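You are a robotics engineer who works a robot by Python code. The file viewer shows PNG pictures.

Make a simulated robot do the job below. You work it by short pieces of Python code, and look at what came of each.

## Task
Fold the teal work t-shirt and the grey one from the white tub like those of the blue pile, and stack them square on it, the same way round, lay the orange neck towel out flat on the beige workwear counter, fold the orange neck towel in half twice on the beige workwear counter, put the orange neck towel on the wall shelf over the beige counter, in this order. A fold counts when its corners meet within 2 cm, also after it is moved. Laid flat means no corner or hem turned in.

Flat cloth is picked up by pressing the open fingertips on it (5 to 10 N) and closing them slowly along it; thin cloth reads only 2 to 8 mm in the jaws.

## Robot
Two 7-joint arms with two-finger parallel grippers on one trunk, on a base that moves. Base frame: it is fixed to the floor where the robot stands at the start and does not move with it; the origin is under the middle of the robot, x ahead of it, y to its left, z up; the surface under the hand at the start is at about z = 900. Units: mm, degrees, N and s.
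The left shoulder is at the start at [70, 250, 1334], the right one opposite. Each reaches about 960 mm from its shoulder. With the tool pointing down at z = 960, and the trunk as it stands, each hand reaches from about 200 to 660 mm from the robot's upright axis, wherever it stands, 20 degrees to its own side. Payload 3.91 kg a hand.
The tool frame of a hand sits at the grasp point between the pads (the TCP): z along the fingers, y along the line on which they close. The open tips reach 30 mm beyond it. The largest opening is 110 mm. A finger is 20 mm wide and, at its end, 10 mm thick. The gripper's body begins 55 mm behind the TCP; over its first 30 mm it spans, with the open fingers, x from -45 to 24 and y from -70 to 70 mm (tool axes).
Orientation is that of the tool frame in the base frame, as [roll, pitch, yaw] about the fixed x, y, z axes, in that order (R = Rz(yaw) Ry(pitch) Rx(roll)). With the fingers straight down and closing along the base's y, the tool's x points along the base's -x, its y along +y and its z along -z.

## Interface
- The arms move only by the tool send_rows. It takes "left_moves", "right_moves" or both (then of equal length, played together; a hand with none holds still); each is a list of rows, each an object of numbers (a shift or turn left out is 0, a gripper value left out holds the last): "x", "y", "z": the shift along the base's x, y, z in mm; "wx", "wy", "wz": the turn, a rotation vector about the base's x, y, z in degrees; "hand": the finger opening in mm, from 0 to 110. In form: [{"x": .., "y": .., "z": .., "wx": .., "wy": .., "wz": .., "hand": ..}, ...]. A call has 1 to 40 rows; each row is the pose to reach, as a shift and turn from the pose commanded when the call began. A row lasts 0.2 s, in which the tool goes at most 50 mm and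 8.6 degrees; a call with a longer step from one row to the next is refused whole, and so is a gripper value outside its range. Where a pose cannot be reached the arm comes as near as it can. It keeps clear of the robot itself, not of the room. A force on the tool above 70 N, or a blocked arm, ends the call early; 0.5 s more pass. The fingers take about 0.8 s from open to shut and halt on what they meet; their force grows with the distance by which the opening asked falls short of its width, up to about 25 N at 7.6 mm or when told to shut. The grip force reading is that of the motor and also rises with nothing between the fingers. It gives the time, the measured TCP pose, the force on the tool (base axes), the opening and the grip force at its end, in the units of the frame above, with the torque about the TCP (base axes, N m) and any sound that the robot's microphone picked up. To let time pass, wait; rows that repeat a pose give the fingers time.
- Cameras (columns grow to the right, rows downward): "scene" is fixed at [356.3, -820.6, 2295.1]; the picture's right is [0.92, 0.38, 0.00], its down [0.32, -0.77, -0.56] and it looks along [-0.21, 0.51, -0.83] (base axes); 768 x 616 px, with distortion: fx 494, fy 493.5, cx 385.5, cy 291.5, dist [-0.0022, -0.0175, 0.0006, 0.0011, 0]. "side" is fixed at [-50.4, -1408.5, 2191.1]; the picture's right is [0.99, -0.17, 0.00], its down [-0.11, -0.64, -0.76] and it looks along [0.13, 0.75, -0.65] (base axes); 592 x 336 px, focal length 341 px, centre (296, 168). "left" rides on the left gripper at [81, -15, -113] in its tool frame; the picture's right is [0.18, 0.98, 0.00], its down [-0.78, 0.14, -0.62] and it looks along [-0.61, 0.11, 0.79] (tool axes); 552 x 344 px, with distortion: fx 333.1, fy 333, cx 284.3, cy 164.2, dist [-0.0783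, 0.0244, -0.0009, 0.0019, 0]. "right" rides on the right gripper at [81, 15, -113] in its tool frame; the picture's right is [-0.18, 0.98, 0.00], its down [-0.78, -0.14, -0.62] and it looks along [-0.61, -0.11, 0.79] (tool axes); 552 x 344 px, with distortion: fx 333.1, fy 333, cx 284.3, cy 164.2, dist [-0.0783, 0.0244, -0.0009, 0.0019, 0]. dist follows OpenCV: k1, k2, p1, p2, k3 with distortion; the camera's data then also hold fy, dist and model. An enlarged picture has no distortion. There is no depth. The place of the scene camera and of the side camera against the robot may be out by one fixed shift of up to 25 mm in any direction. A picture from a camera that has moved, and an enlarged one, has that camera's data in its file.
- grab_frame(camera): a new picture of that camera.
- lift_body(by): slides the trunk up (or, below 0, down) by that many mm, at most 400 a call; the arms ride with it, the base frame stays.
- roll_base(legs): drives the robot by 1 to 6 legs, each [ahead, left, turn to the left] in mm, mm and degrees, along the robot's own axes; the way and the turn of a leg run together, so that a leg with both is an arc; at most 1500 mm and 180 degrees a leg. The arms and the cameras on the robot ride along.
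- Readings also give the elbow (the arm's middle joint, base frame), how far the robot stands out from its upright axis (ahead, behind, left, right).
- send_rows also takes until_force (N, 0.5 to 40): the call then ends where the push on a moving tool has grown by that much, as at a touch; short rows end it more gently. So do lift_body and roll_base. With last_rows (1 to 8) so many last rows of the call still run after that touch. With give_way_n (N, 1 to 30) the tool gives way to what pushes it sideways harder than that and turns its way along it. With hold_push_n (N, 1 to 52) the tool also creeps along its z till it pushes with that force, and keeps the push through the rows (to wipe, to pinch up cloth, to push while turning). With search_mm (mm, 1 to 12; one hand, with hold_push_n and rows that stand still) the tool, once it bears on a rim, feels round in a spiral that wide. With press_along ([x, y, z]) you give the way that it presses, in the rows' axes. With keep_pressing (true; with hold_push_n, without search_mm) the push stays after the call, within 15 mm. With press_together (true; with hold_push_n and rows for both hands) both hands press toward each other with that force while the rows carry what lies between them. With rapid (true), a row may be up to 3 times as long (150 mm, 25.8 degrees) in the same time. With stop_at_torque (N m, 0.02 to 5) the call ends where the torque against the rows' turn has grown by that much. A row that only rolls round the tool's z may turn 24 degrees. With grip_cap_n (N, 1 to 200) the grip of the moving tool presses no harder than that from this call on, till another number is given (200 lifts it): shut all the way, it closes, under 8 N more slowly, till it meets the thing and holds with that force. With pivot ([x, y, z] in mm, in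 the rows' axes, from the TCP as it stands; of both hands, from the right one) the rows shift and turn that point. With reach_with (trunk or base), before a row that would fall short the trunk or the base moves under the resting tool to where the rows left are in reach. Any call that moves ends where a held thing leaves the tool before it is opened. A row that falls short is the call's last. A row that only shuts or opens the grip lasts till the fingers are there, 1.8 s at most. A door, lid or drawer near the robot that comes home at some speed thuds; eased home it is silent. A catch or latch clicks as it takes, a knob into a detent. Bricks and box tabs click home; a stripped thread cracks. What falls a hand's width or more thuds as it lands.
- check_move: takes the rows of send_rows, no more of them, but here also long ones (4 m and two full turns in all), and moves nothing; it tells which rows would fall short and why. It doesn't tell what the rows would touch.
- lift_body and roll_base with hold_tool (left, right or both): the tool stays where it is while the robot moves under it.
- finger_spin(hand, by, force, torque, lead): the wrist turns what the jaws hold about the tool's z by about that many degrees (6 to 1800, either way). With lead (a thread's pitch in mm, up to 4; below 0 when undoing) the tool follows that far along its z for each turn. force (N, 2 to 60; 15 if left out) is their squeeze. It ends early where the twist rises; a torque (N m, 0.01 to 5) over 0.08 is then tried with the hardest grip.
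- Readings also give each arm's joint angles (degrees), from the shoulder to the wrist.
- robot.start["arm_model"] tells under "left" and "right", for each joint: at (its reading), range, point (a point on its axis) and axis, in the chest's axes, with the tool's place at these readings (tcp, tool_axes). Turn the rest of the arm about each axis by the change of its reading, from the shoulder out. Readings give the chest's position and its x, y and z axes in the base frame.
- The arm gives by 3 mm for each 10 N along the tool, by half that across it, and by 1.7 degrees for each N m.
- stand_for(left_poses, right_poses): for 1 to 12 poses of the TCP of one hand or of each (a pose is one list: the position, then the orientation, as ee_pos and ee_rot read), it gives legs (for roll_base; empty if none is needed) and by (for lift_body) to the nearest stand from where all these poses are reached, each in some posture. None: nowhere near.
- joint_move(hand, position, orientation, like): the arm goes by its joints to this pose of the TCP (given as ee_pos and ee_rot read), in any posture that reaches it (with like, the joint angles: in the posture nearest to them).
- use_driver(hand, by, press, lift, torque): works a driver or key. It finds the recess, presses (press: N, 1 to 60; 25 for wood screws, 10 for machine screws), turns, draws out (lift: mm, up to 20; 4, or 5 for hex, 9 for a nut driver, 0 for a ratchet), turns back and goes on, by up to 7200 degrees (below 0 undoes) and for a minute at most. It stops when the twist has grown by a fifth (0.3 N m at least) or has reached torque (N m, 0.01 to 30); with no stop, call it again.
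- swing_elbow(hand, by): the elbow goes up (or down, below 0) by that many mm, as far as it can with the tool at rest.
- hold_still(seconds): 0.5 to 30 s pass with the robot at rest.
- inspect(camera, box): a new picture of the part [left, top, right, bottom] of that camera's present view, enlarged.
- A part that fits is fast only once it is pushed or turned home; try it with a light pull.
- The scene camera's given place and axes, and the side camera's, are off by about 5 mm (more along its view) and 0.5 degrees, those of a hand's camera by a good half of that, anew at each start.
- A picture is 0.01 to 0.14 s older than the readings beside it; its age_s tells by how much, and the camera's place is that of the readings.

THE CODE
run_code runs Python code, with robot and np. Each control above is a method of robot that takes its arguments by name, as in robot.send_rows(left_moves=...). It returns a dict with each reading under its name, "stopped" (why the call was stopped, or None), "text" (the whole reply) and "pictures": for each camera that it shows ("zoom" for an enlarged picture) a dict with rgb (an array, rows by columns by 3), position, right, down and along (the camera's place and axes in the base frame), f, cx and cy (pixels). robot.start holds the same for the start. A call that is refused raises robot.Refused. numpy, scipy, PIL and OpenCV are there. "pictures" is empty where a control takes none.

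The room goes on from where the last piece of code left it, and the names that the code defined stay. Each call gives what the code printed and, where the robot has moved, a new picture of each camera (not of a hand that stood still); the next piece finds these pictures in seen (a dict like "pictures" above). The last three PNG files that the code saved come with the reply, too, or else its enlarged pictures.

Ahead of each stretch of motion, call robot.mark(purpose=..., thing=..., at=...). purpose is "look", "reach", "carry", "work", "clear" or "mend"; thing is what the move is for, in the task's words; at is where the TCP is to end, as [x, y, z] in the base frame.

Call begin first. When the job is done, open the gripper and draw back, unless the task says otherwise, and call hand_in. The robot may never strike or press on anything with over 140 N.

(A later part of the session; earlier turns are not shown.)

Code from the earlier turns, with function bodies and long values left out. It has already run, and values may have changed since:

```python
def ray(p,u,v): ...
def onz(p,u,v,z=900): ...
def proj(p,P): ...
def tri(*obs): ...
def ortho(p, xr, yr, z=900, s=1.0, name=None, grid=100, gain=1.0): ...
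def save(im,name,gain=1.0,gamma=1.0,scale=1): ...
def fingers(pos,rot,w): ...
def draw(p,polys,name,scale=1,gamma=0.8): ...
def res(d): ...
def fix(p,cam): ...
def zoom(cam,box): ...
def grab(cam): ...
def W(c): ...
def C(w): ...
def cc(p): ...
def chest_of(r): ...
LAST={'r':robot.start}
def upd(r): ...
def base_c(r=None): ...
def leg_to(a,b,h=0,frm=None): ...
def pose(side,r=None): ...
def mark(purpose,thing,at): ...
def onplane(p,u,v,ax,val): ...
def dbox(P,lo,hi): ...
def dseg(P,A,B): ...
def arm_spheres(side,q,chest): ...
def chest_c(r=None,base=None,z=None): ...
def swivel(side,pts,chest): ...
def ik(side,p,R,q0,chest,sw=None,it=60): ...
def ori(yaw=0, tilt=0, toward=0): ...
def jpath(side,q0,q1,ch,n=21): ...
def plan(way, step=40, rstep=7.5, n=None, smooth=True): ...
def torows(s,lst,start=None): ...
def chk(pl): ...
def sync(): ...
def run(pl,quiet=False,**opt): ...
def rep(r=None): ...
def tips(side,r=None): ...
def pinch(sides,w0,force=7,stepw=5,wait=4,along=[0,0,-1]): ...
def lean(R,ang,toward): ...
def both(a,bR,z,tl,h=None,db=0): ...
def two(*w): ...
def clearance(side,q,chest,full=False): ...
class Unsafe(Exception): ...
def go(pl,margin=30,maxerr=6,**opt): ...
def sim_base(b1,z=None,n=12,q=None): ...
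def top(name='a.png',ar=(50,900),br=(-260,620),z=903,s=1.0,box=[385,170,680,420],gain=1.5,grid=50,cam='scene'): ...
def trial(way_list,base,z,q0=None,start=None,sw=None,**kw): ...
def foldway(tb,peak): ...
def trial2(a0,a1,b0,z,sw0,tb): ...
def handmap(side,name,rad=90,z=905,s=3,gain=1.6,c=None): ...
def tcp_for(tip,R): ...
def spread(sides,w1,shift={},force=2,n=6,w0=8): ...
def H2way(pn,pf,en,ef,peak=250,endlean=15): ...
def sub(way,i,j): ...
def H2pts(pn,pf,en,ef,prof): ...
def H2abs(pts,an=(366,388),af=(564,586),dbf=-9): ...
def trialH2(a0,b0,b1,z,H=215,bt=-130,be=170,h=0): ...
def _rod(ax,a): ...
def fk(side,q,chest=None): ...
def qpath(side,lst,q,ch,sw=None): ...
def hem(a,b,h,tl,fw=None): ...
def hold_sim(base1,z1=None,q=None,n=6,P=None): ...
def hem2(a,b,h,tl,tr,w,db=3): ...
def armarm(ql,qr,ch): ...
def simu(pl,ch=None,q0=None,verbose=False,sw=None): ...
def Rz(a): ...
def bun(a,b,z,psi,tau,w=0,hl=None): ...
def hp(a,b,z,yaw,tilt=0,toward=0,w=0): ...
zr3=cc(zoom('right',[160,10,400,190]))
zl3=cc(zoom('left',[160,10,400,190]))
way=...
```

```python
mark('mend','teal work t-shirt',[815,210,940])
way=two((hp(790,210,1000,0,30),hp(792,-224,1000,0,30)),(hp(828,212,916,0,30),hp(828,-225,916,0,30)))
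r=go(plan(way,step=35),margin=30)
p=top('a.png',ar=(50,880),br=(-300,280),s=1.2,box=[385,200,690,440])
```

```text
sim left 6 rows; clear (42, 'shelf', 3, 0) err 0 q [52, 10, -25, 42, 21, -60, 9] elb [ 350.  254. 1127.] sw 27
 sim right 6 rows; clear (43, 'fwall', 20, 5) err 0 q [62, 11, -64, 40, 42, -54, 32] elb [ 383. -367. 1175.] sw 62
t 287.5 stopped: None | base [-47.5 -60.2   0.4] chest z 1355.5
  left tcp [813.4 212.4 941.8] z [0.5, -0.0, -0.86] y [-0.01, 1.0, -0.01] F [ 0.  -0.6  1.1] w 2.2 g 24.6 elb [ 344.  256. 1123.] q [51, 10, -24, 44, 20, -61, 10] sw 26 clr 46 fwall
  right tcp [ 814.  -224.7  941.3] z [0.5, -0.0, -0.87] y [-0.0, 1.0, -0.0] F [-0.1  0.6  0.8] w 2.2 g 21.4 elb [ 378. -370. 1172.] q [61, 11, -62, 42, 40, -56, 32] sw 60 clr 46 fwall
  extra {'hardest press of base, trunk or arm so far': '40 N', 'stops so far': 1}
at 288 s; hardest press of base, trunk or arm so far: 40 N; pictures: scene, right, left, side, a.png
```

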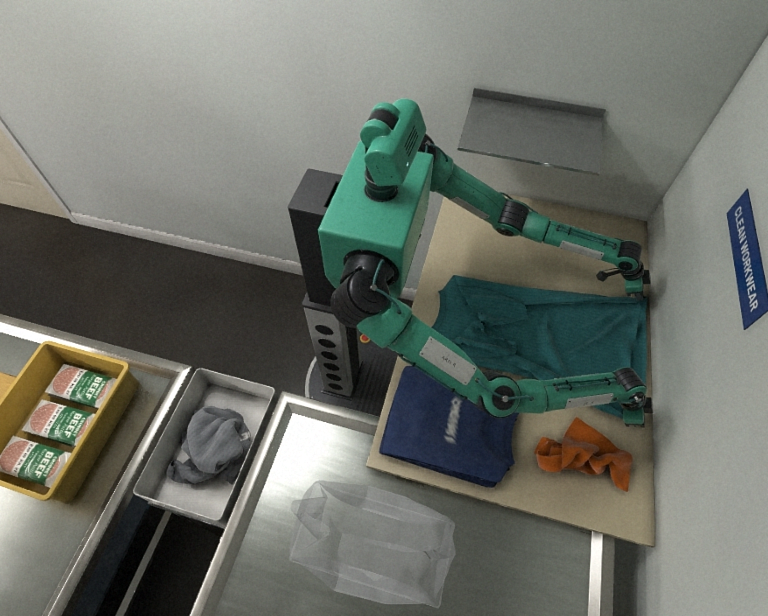

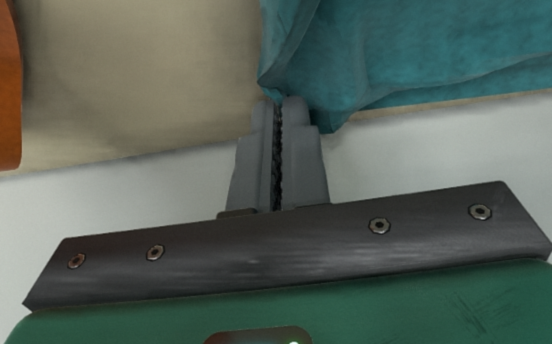

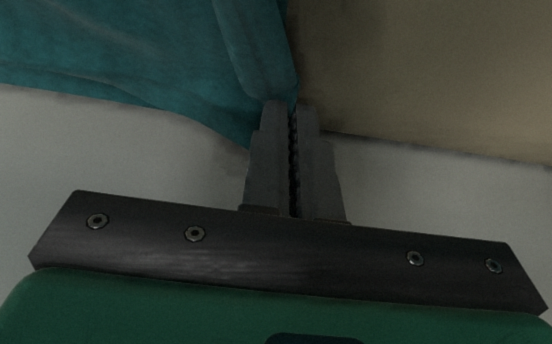

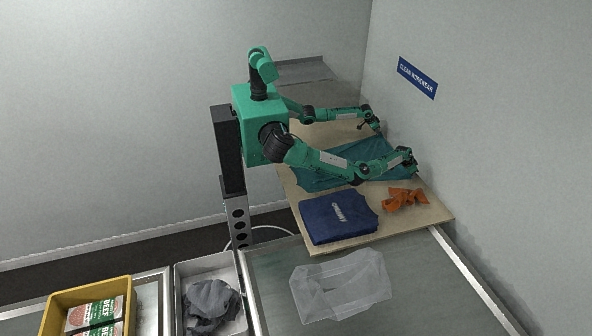

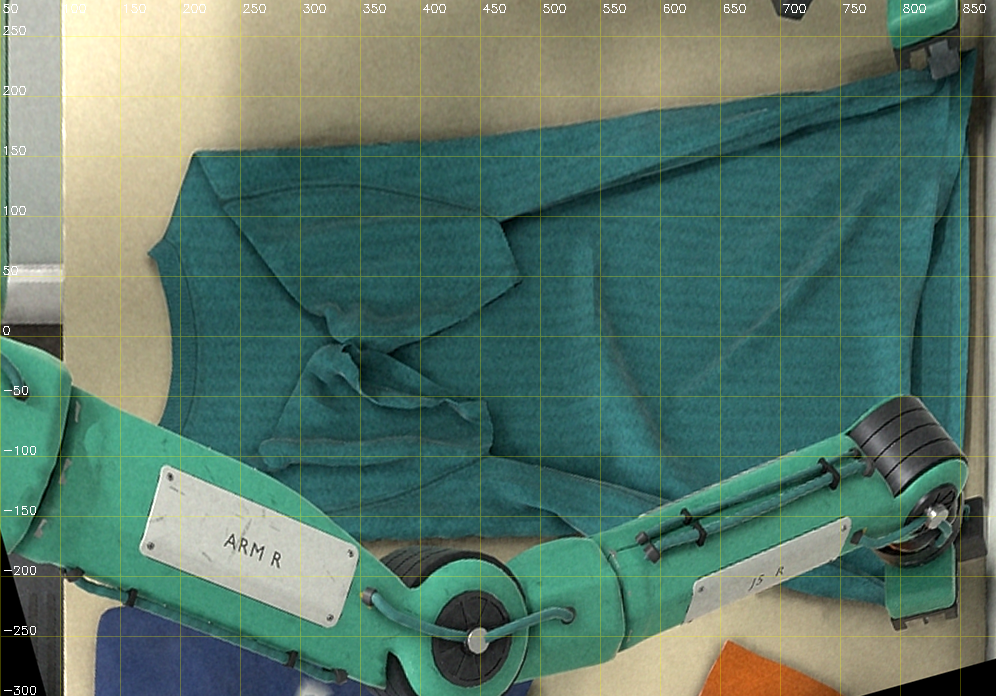

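```python
def hq(a,b,z,fw,side_lean,yaw=0,w=0):
    R=lean(ori(yaw,fw,0),side_lean,90); return (tcp_for([a,b,z],R),R,w)   # side_lean>0: tips point toward +b
bc=-10
L=[(203,950,0),(172,980,-4),(127,990,-9),(85,972,-13),(55,935,-16),(48,914,-16)]
way=two(*[(hq(828,b,z,30,sl),hq(828,2*bc-b-7,z,30,-sl)) for b,z,sl in L])
mark('work','teal work t-shirt',[815,55,940])
r=go(plan(way,step=25),margin=30)
p=top('a.png',ar=(50,880),br=(-300,280),s=1.2,box=[385,200,690,440])
```

```text
sim left 10 rows; clear (43, 'fwall', 20, 0) err 0 q [53, -1, -21, 37, 24, -56, 15] elb [ 357.  179. 1127.] sw 17
 sim right 10 rows; clear (43, 'fwall', 20, 0) err 0 q [62, -3, -56, 28, 47, -46, 31] elb [ 387. -273. 1177.] sw 50
 arm-arm (29, 18, 17, 9)
t 290.6 stopped: None | base [-47.5 -60.2   0.4] chest z 1355.9
  left tcp [813.7  55.2 939.4] z [0.5, -0.24, -0.83] y [0.0, 0.96, -0.28] F [-0.1 -0.3  1.2] w 2.2 g 24.5 elb [ 352.  179. 1124.] q [52, -1, -21, 39, 24, -56, 15] sw 17 clr 46 fwall
  right tcp [813.7 -82.3 939.7] z [0.5, 0.24, -0.83] y [-0.0, 0.96, 0.28] F [0.4 0.  2.9] w 2.2 g 21.7 elb [ 383. -281. 1175.] q [61, -2, -56, 30, 46, -46, 32] sw 50 clr 46 fwall
  extra {'hardest press of base, trunk or arm so far': '40 N', 'stops so far': 1}
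at 291 s; hardest press of base, trunk or arm so far: 40 N; pictures: scene, right, left, side, a.png
```

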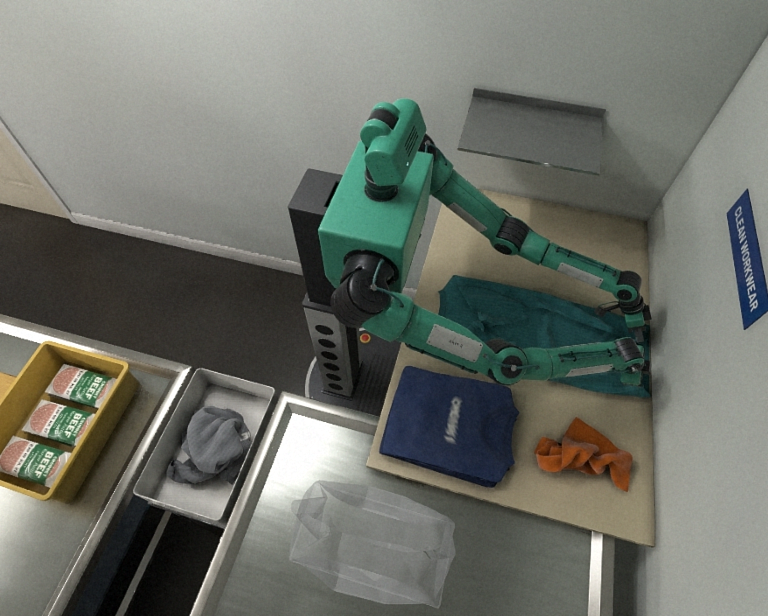

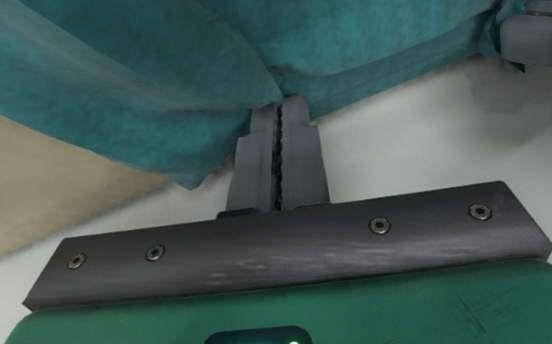

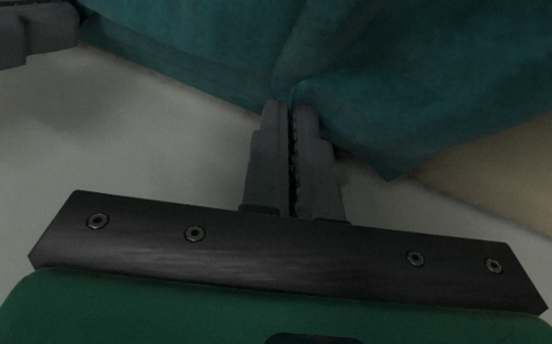

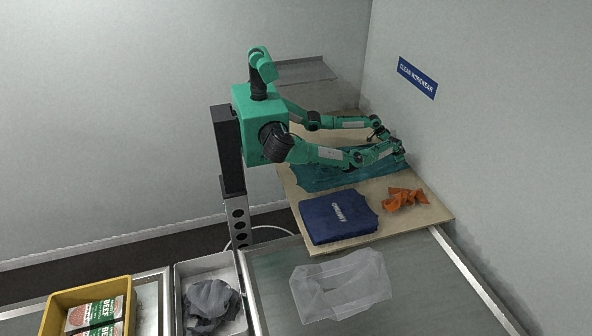

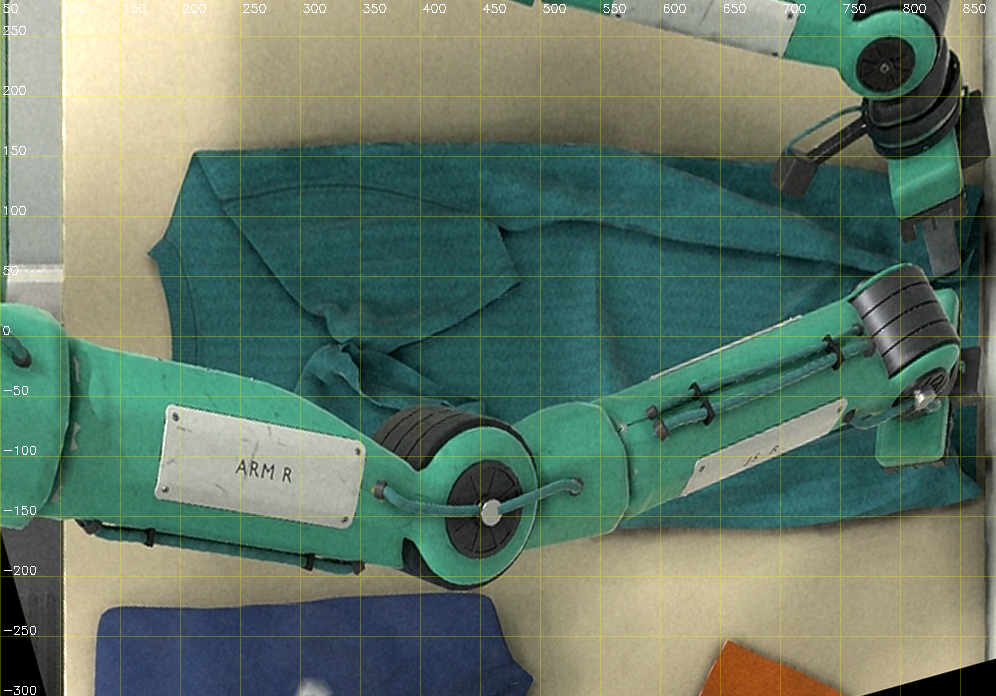

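```python
rel=two((hq(828,55,913,30,-16,0,0),hq(828,-82,913,30,16,0,0)),(hq(828,55,913,30,-16,0,22),hq(828,-82,913,30,16,0,22)))
out=two((hq(812,64,945,30,-16,0,22),hq(812,-91,945,30,16,0,22)))
back=two((hp(640,95,1030,0,15,0,40),hp(640,-125,1030,0,15,0,40)),(hp(470,95,1030,0,12,0,40),hp(470,-125,1030,0,12,0,40)))
q=trial([rel,out],base_c(),1356,step=12)
print(sim_base([-250,-60,0],1430,q=q))
back=two((hp(450,95,1030,0,15,0,40),hp(450,-125,1030,0,15,0,40)),(hp(265,90,1020,0,5,0,40),hp(265,-120,1020,0,5,0,40)))
q=trial([back],[-250,-60,0],1430,q)
```

```text
sim left 2 rows; clear (43, 'fwall', 20, 1) err 0 q [55, -1, -20, 33, 25, -54, 12] elb [ 357.  176. 1141.] sw 16
 sim right 2 rows; clear (43, 'fwall', 20, 1) err 0 q [63, -4, -55, 23, 48, -44, 27] elb [ 383. -264. 1186.] sw 49
 arm-arm (41, 18, 17, 0)
 sim left 4 rows; clear (47, 'fwall', 20, 0) err 0 q [51, 1, -20, 46, 24, -62, 16] elb [ 340.  196. 1117.] sw 17
 sim right 4 rows; clear (47, 'fwall', 20, 0) err 0 q [61, 4, -57, 41, 45, -52, 36] elb [ 377. -317. 1169.] sw 52
 arm-arm (48, 18, 17, 0)
 sim base {'left': (59, 'fwall', 20, np.float64(0.0)), 'right': (59, 'fwall', 20, np.float64(0.0))}
59.030934140203385
 sim left 9 rows; clear (95, 'shelf', 7, 0) err 4 q [22, 16, -30, 109, 24, -114, 37] elb [ -21.  290. 1077.] sw 26
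 sim right 9 rows; clear (156, 'pile', 18, 0) err 0 q [45, 23, -64, 104, 46, -100, 66] elb [  91. -450. 1172.] sw 55
at 291 s; hardest press of base, trunk or arm so far: 40 N; pictures: none, as the robot has not moved
```

```python
mark('clear','teal work t-shirt',[600,70,1050])
pl=plan(rel,step=12)
for s in pl: pl[s]=pl[s]+[pl[s][-1]]
go(pl,quiet=True); go(plan(out,step=15),quiet=True)
r=upd(robot.lift_body(by=75)); sync()
r=upd(robot.roll_base(legs=[leg_to(-250,-60,0)])); sync(); rep()
p=top('a0.png',ar=(50,880),br=(-300,280),s=1.2,box=[385,200,690,440])
mark('reach','teal work t-shirt',[280,90,1050])
back=two((hp(450,95,1025,0,15,0,40),hp(450,-125,1025,0,15,0,40)),(hp(280,90,1015,0,6,0,40),hp(280,-110,1015,0,6,0,40)))
r=go(plan(back))
p=top('a.png',ar=(50,880),br=(-300,280),s=1.2,box=[385,200,690,440])
```

```text
sim left 2 rows; clear (43, 'fwall', 20, 0) err 0 q [52, 0, -20, 38, 24, -56, 14] elb [ 356.  182. 1126.] sw 17
 sim right 2 rows; clear (43, 'fwall', 20, 0) err 0 q [62, -2, -56, 29, 47, -46, 30] elb [ 386. -279. 1175.] sw 50
 arm-arm (43, 18, 17, 0)
 sim left 3 rows; clear (49, 'fwall', 20, 0) err 0 q [49, 2, -20, 50, 24, -63, 17] elb [ 341.  199. 1108.] sw 17
 sim right 3 rows; clear (48, 'fwall', 20, 0) err 0 q [60, 5, -57, 44, 44, -53, 37] elb [ 380. -324. 1164.] sw 52
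 arm-arm (49, 18, 17, 0)
t 297.2 stopped: None | base [-246.4  -59.     0. ] chest z 1431.2
  left tcp [ 595.6   68.7 1044.1] z [0.5, -0.24, -0.83] y [0.01, 0.96, -0.28] F [0.  0.3 0.6] w 22.2 g 0.1 elb [ 136.  204. 1181.] q [49, 3, -22, 51, 25, -64, 18] sw 19 clr 90 shelf
  right tcp [ 593.1 -101.9 1042. ] z [0.5, 0.23, -0.84] y [0.0, 0.96, 0.27] F [ 0.4 -0.2 -0.1] w 22.2 g 0.0 elb [ 175. -334. 1239.] q [60, 6, -59, 46, 45, -54, 39] sw 54 clr 156 pile
  extra {'hardest press of base, trunk or arm so far': '40 N', 'stops so far': 1}
 sim left 9 rows; clear (90, 'shelf', 7, 0) err 0 q [21, 14, -29, 108, 21, -114, 34] elb [ -18.  280. 1073.] sw 24
 sim right 9 rows; clear (154, 'pile', 18, 0) err 0 q [47, 22, -67, 103, 46, -98, 67] elb [ 107. -444. 1178.] sw 57
 arm-arm (52, 18, 17, 8)
t 299.6 stopped: None | base [-246.3  -58.9    0. ] chest z 1431.4
  left tcp [ 276.2   89.9 1045.5] z [0.1, 0.0, -0.99] y [-0.0, 1.0, 0.0] F [0.  0.1 0.7] w 40.3 g 0.0 elb [ -23.  278. 1073.] q [21, 14, -28, 109, 21, -114, 34] sw 24 clr 144 shelf
  right tcp [ 276.3 -109.9 1045.1] z [0.1, -0.0, -0.99] y [-0.0, 1.0, -0.0] F [-0.3  0.1  0. ] w 40.3 g 0.1 elb [ 104. -444. 1178.] q [46, 22, -67, 103, 46, -99, 68] sw 56 clr 168 pile
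  extra {'hardest press of base, trunk or arm so far': '40 N', 'stops so far': 1}
at 300 s; hardest press of base, trunk or arm so far: 40 N; pictures: scene, right, left, side, a0.png, a.png
```

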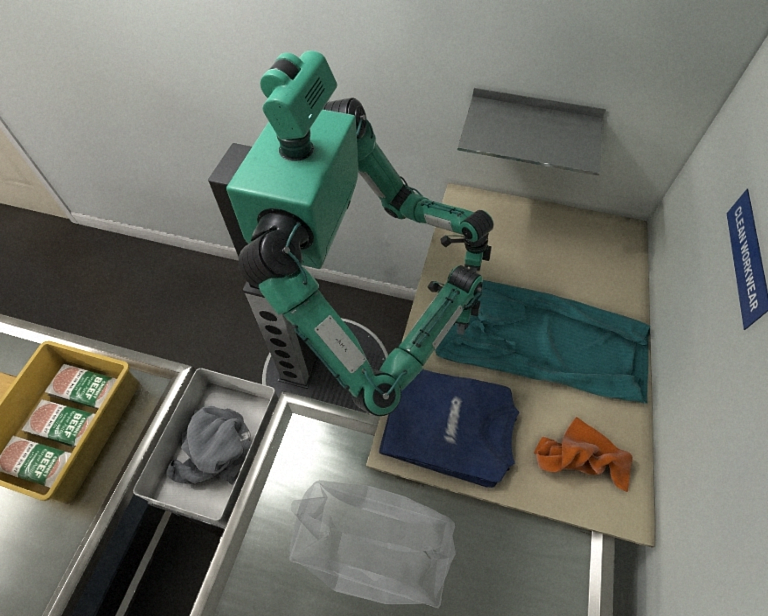

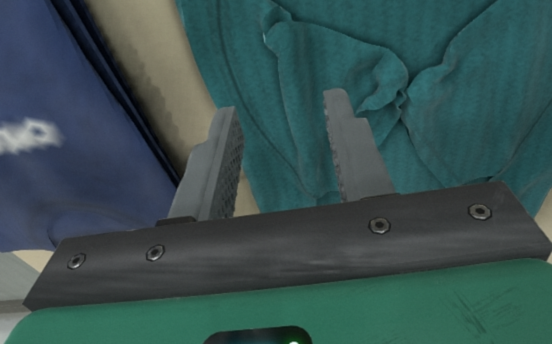

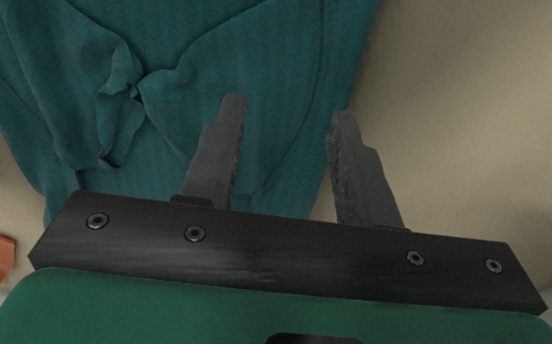

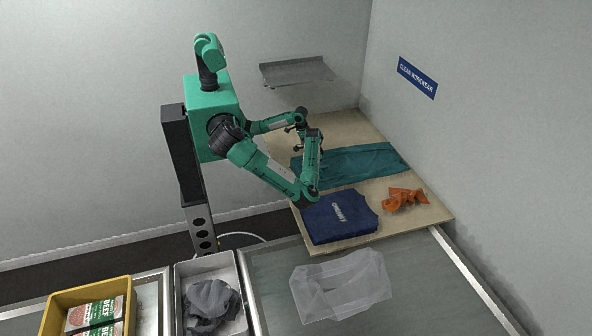

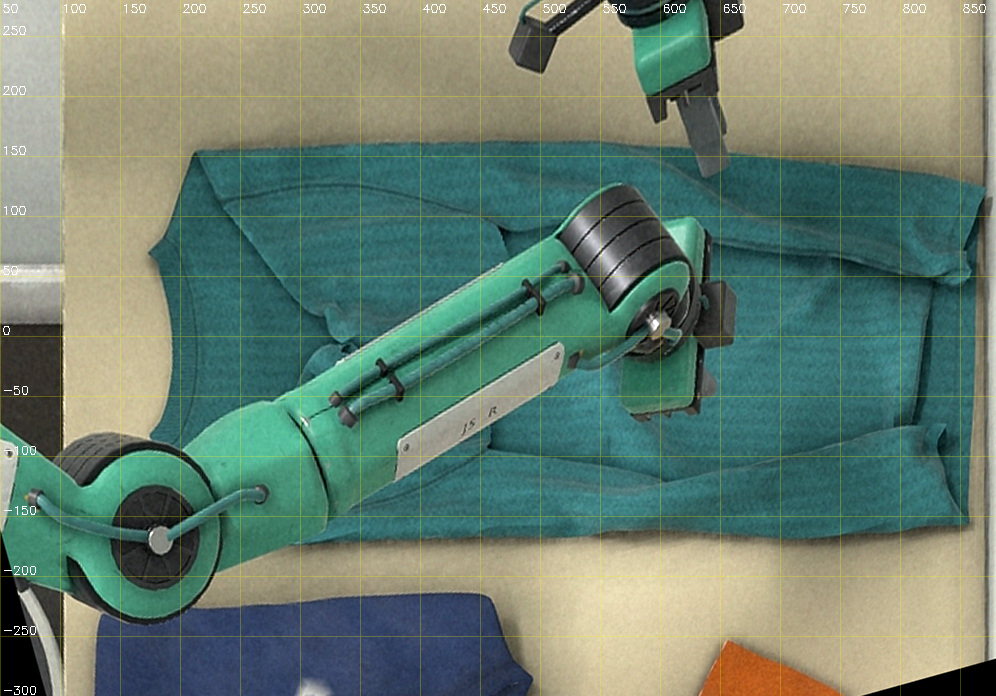

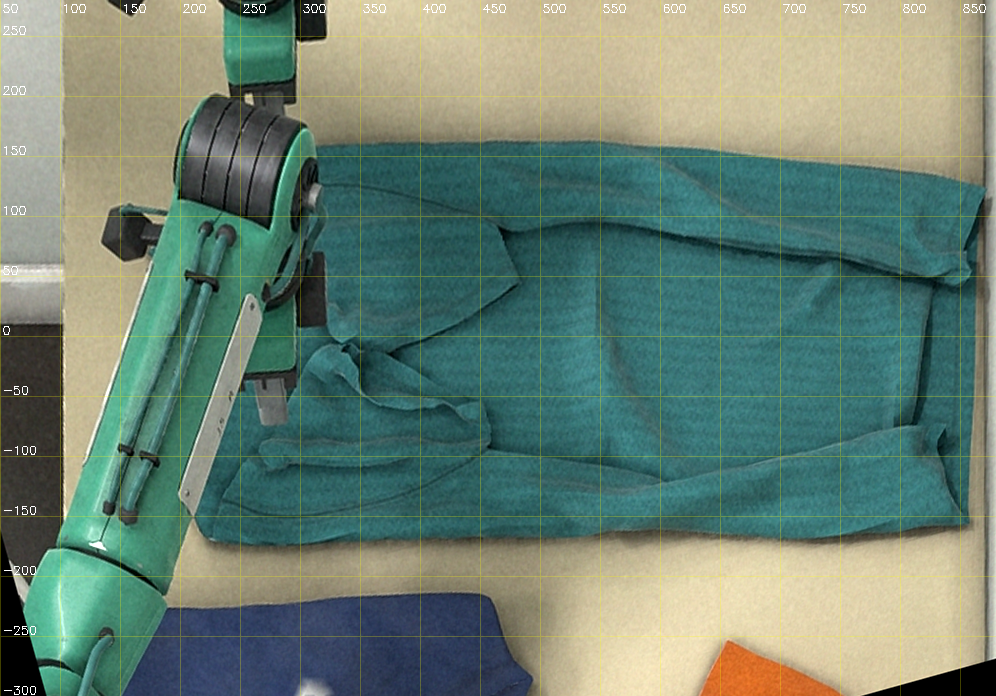

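```python
pL=handmap('left','l.png',rad=130,z=910,s=3,c=[370,20,0],gain=2.2); pR=handmap('right','r.png',rad=130,z=910,s=3,c=[370,-50,0],gain=1.9)
zs=cc(zoom('scene',[465,290,525,360])); save(zs,'s.png',gain=1.7,scale=1.4)
zl=cc(zoom('left',[40,20,240,200])); zr=cc(zoom('right',[250,0,470,200]))
```

```text
left tips [ 279.3   90.  1015.7]
right tips [ 279.5 -109.9 1015.3]
at 300 s; hardest press of base, trunk or arm so far: 40 N; pictures: l.png, r.png, s.png
```

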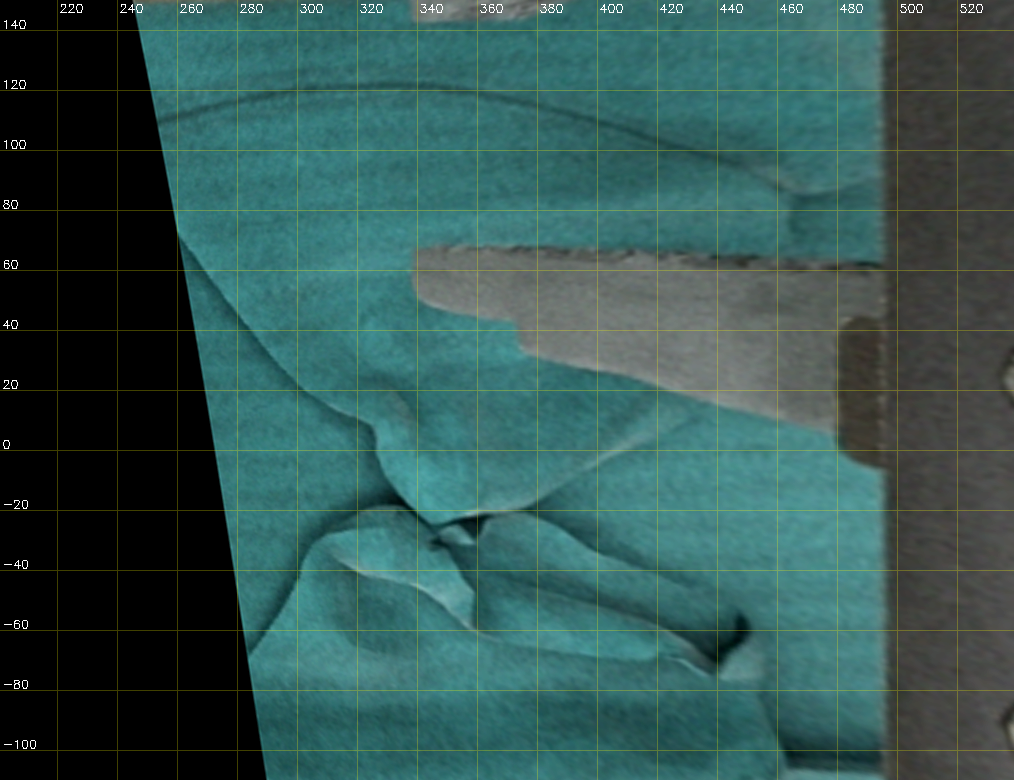

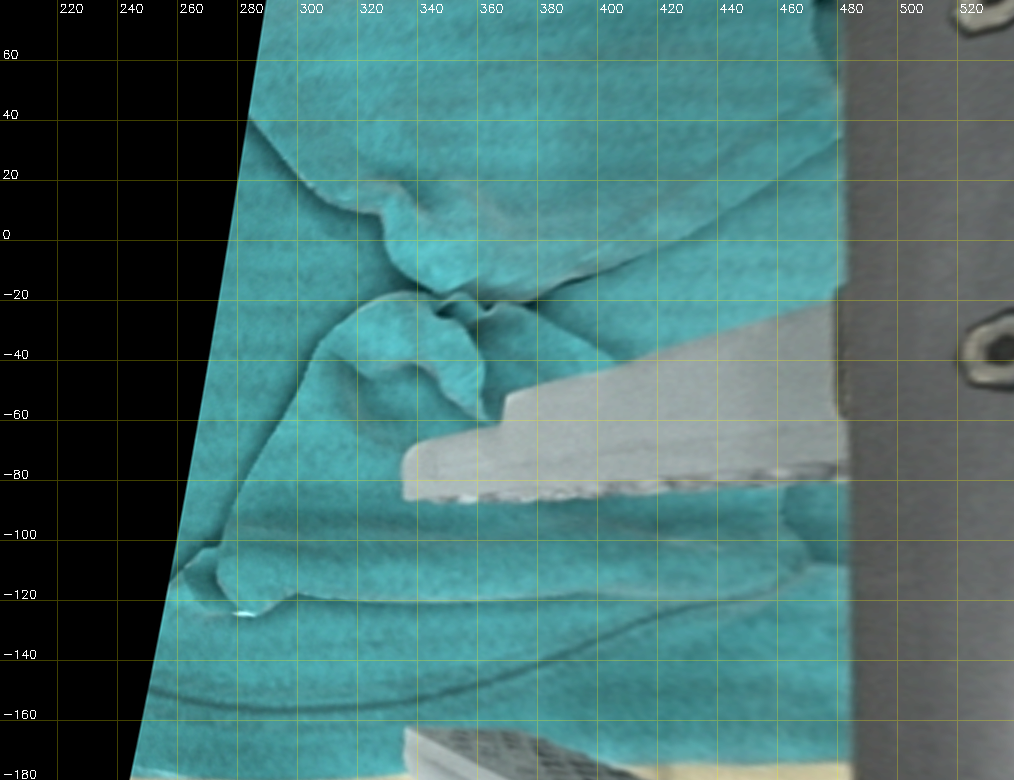

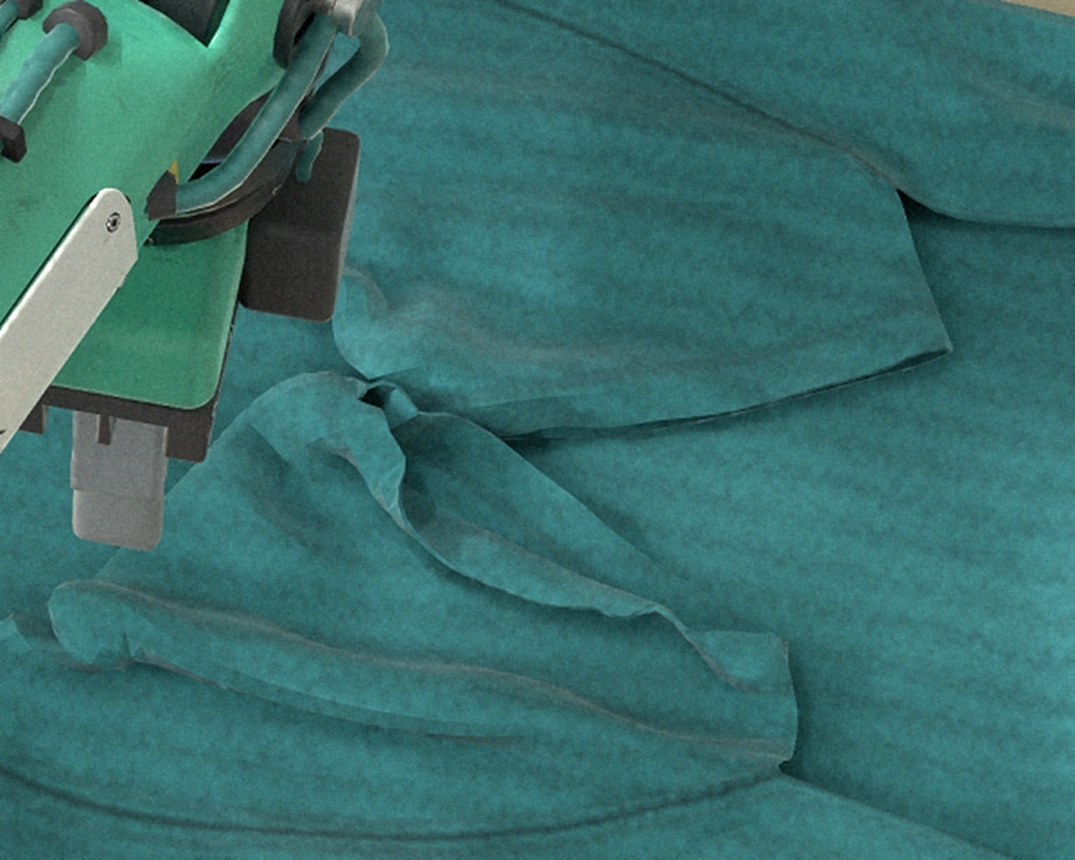

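```python
mark('reach','teal work t-shirt',[352,7,936])
way=two((hp(335,30,975,0,2,0,30),hp(300,-170,1000,0,4,0,36)),(hp(352,7,935,0,0,0,30),hp(320,-185,985,0,0,0,36)),(hp(352,7,907,0,0,0,30),hp(325,-185,980,0,0,0,36)))
r=go(plan(way,step=30),margin=25)
save(zoom('left',[160,10,400,190]),'l0.png',gain=2.8,scale=1.8)
r=pinch(['left'],30,force=5,stepw=5,wait=4)
save(zoom('left',[160,10,400,190]),'l.png',gain=2.8,scale=1.8)
```

```text
sim left 6 rows; clear (71, 'counter', 17, 5) err 0 q [29, 3, -34, 75, 18, -99, 32] elb [  36.  197. 1091.] sw 20
 sim right 6 rows; clear (116, 'pile', 18, 5) err 0 q [47, 27, -64, 92, 53, -93, 55] elb [  98. -478. 1190.] sw 61
 arm-arm (55, 18, 17, 0)
t 301.8 stopped: None | base [-246.3  -58.9    0. ] chest z 1430.9
  left tcp [351.6   7.8 937.5] z [0.0, -0.0, -1.0] y [-0.0, 1.0, -0.0] F [0.5 0.  0.9] w 30.3 g 0.2 elb [  31.  199. 1089.] q [29, 3, -33, 76, 18, -99, 32] sw 20 clr 73 counter
  right tcp [ 325.  -185.2 1009.5] z [0.0, 0.0, -1.0] y [-0.0, 1.0, 0.0] F [ 0.   0.4 -0.4] w 36.3 g 0.0 elb [  96. -481. 1191.] q [47, 28, -64, 93, 53, -93, 55] sw 61 clr 117 pile
  extra {'hardest press of base, trunk or arm so far': '40 N', 'stops so far': 1}
t 310.0 stopped: None | base [-246.3  -58.9    0. ] chest z 1430.9
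  left tcp [351.9   7.2 933.9] z [0.0, 0.0, -1.0] y [-0.0, 1.0, 0.0] F [-0.3  0.   5.2] w 5.5 g 3.4 elb [  31.  197. 1089.] q [29, 3, -34, 76, 17, -98, 32] sw 20 clr 70 counter
  right tcp [ 324.8 -185.3 1009.6] z [0.0, 0.0, -1.0] y [-0.0, 1.0, 0.0] F [ 0.   0.3 -0.5] w 36.3 g 0.1 elb [  96. -481. 1191.] q [47, 28, -64, 93, 53, -93, 55] sw 61 clr 117 pile
  extra {'left_mean force': [-0.16, -0.06, 4.67], 'right_mean force': [0.1, 0.28, -0.36], 'hardest press of base, trunk or arm so far': '40 N', 'stops so far': 1}
at 310 s; hardest press of base, trunk or arm so far: 40 N; pictures: scene, right, left, side, l0.png, l.png
```

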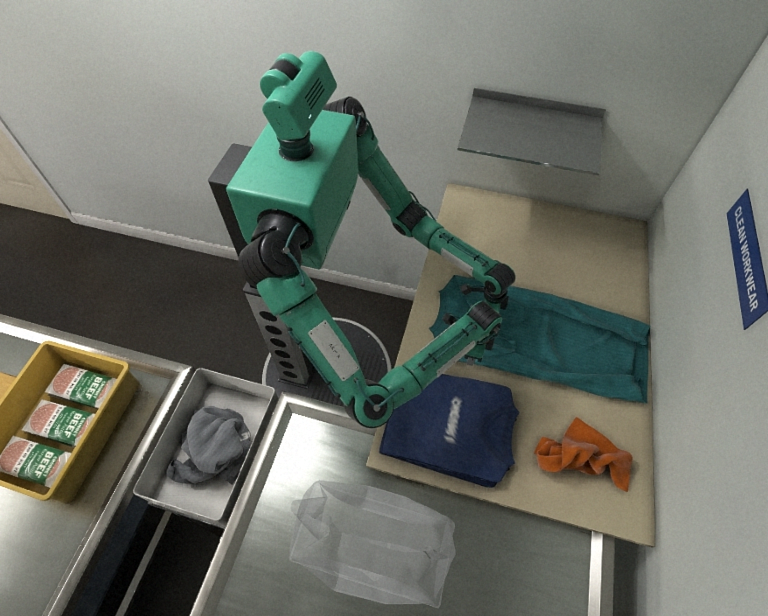

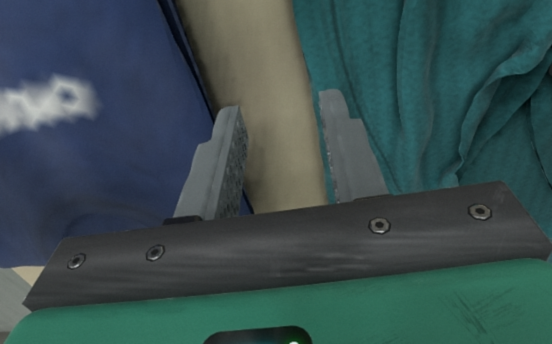

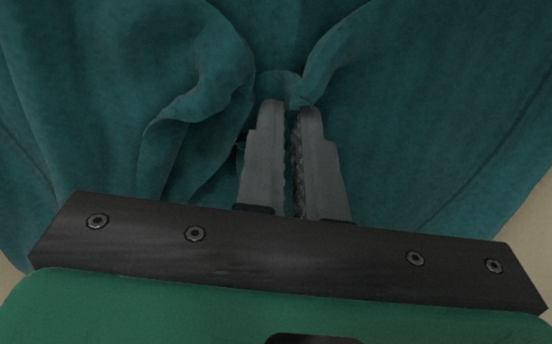

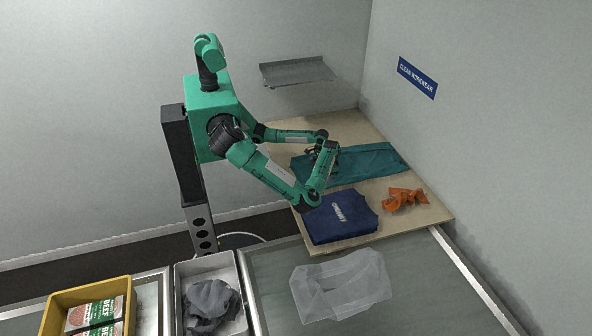

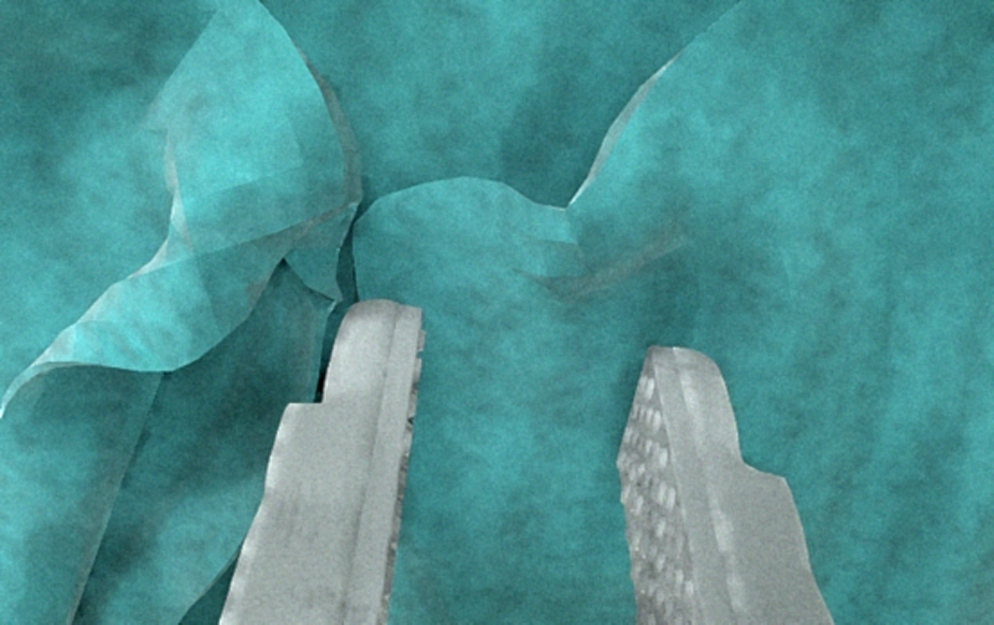

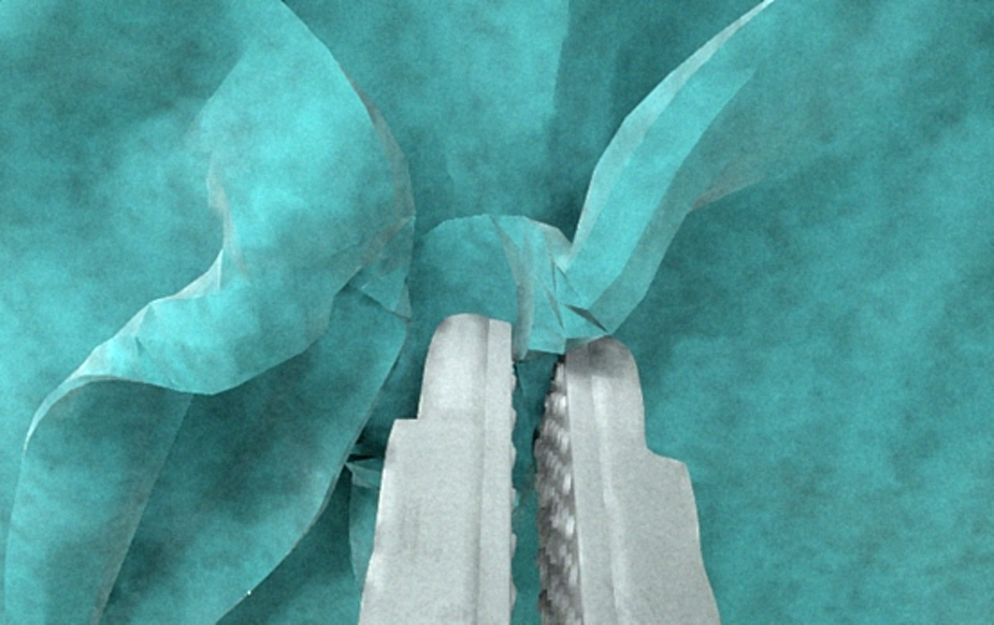

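```python
print(LAST['r']['text'][:900])
r=upd(robot.send_rows(left_moves=[{'hand':0.}]*2)); sync(); rep()
save(zoom('left',[200,50,380,170]),'l.png',gain=2.8,scale=1.8); save(zoom('right',[380,0,552,200]),'r.png',gain=1.8,scale=1.8)
```

```text
clock: 310.0
left_ee_pos: [348.3, 50.6, 933.9]
left_ee_rot: [179.9, 0.1, -172.9]
left_ft_force: [-0.3, 0.0, 5.2]
left_mean force: [-0.16, -0.06, 4.67]
left_wrist_torque: [-0.06, -0.01, -0.01]
left_width: 5.5
left_grip_force: 3.4
left_joint angles: [28.9, 2.6, -33.6, 75.7, 17.4, -98.5, 31.9]
left_elbow: [6.9, 199.0, 1088.9]
right_ee_pos: [345.2, -143.7, 1009.6]
right_ee_rot: [180.0, 0.2, -172.8]
right_ft_force: [0.0, 0.3, -0.5]
right_mean force: [0.1, 0.28, -0.36]
right_wrist_torque: [-0.05, -0.02, 0.0]
right_width: 36.3
right_grip_force: 0.1
right_joint angles: [47.1, 27.7, -64.4, 92.9, 52.7, -93.3, 55.3]
right_elbow: [154.9, -465.2, 1191.0]
left joints allow a turn about the tool's z of: [230.0, -80.0]
trunk travel left (down, up): [-867.0, 73.0]
robot x, y, heading: [-237.1, -88.9, 7.1]
stands out: [650.0, 290.0, 340.0, 500.0]
chest position: [-231.1, -90.8, 1430.9]
chest axes: [[0.992
t 310.5 stopped: None | base [-246.3  -58.9    0. ] chest z 1430.9
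  left tcp [351.9   7.2 933.9] z [0.0, 0.0, -1.0] y [-0.0, 1.0, 0.0] F [-0.4 -0.   5.2] w 5.5 g 3.6 elb [  31.  197. 1089.] q [29, 3, -34, 76, 17, -98, 32] sw 20 clr 70 counter
  right tcp [ 324.8 -185.3 1009.6] z [0.0, 0.0, -1.0] y [-0.0, 1.0, 0.0] F [ 0.2  0.3 -0.4] w 36.3 g 0.0 elb [  96. -481. 1191.] q [47, 28, -64, 93, 53, -93, 55] sw 61 clr 117 pile
  extra {'left_mean force': [-0.34, -0.01, 5.16], 'right_mean force': [0.1, 0.26, -0.38], 'hardest press of base, trunk or arm so far': '40 N', 'stops so far': 1}
at 311 s; hardest press of base, trunk or arm so far: 40 N; pictures: scene, side, l.png, r.png
```

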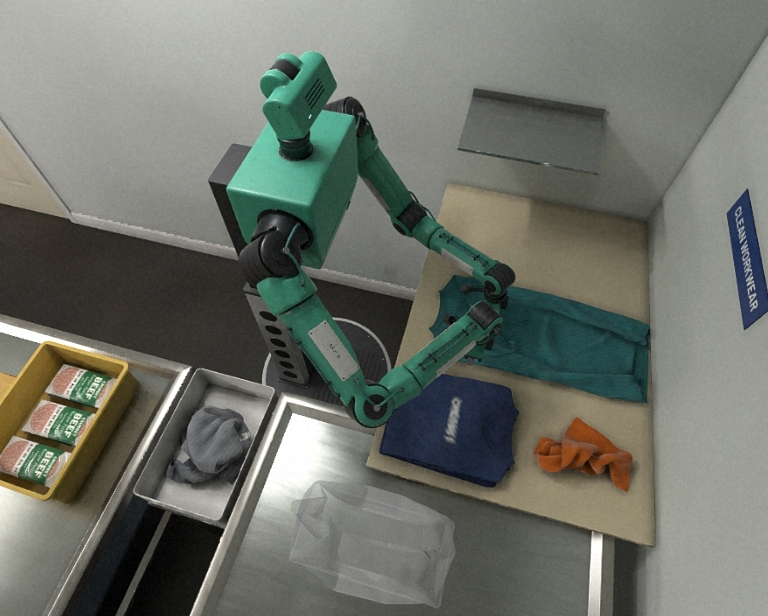

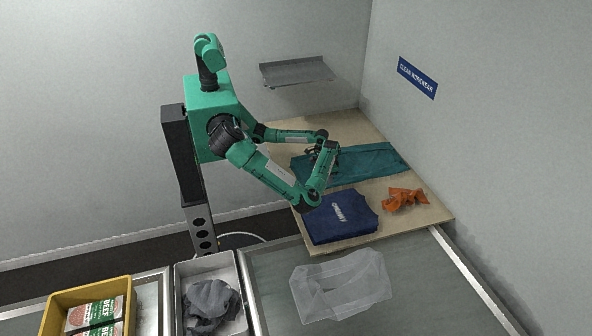

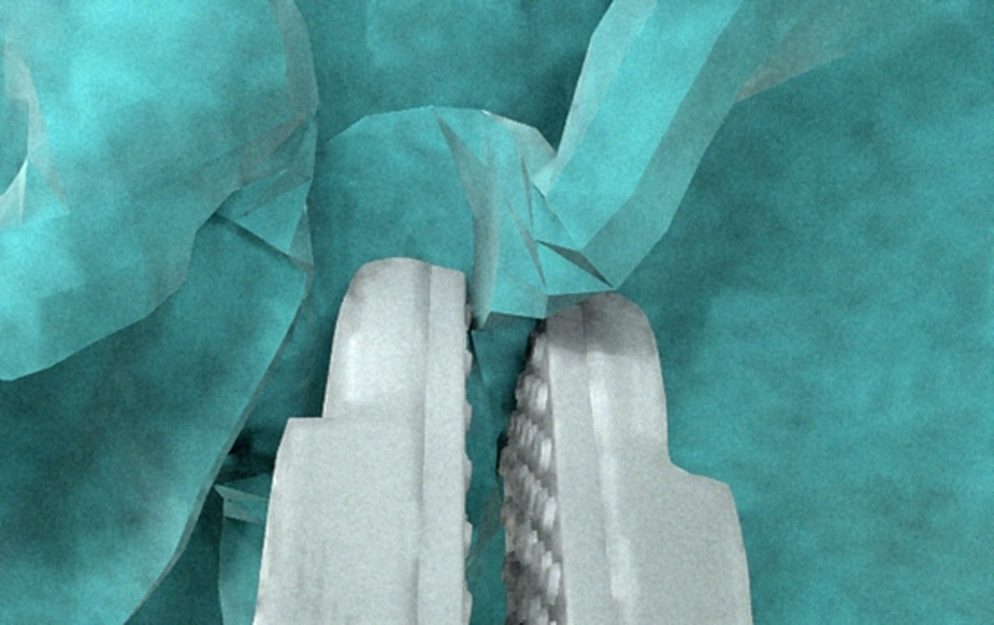

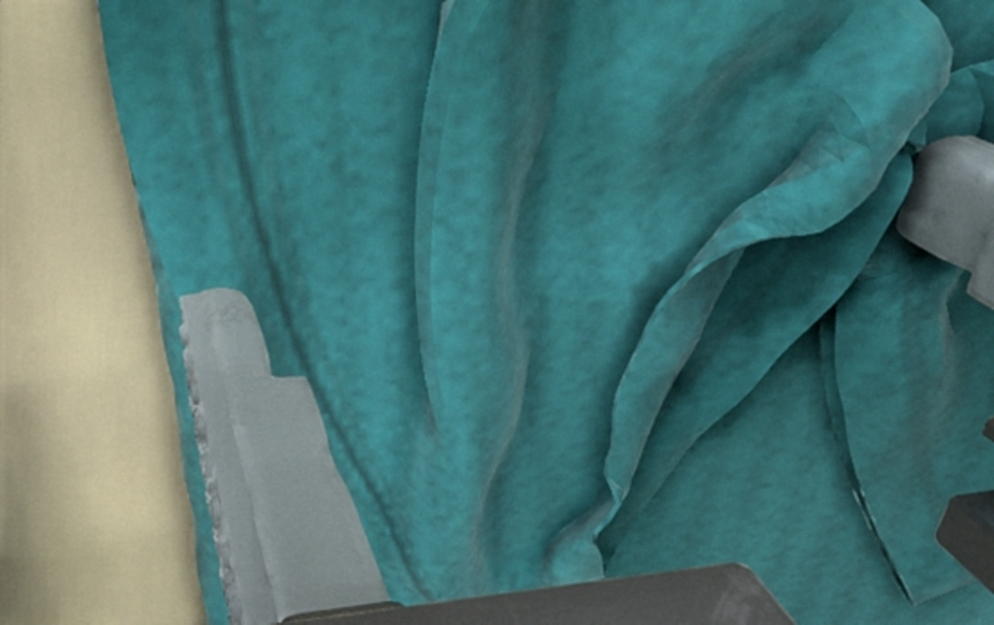

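```python
r=go(plan({'left':[hp(352,7,909,0,0,0,5),hp(352,7,909,0,0,0,28),hp(352,7,909,0,0,0,28),hp(353,9,905,0,0,0,30)]},step=5),quiet=True); rep()
rows=[{'hand':float(w)} for w in (30,30,30,24,18,12,0,0)]
r=upd(robot.send_rows(left_moves=rows,hold_push_n=5,press_along=[0,0,-1])); sync(); rep()
save(zoom('left',[200,50,380,170]),'l.png',gain=2.8,scale=1.8)
```

```text
sim left 3 rows; clear (69, 'counter', 18, 2) err 0 q [29, 3, -33, 75, 18, -98, 31] elb [  35.  196. 1090.] sw 20
t 311.8 stopped: None | base [-246.3  -58.9    0. ] chest z 1430.9
  left tcp [352.9   8.8 934.6] z [0.0, 0.0, -1.0] y [0.0, 1.0, 0.0] F [-0.2 -0.6  2.8] w 29.6 g 0.0 elb [  32.  198. 1089.] q [29, 3, -33, 76, 18, -99, 32] sw 20 clr 70 counter
  right tcp [ 324.9 -185.3 1009.7] z [0.0, 0.0, -1.0] y [-0.0, 1.0, 0.0] F [ 0.   0.2 -0.4] w 36.3 g 0.1 elb [  96. -481. 1191.] q [47, 28, -64, 93, 53, -93, 55] sw 61 clr 117 pile
  extra {'hardest press of base, trunk or arm so far': '40 N', 'stops so far': 1}
t 318.6 stopped: None | base [-246.3  -58.9    0. ] chest z 1430.9
  left tcp [353.3   9.3 933.8] z [0.0, -0.0, -1.0] y [0.0, 1.0, -0.0] F [ 0.4 -0.5  4.9] w 3.0 g 2.6 elb [  32.  199. 1089.] q [29, 3, -33, 76, 18, -98, 32] sw 20 clr 70 counter
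  right tcp [ 324.9 -185.3 1009.6] z [0.0, 0.0, -1.0] y [-0.0, 1.0, 0.0] F [ 0.1  0.3 -0.4] w 36.3 g 0.0 elb [  96. -481. 1191.] q [47, 28, -64, 93, 53, -93, 55] sw 61 clr 117 pile
  extra {'left_mean force': [0.37, -0.66, 4.77], 'right_mean force': [0.08, 0.24, -0.36], 'hardest press of base, trunk or arm so far': '40 N', 'stops so far': 1}
at 319 s; hardest press of base, trunk or arm so far: 40 N; pictures: scene, side, l.png
```

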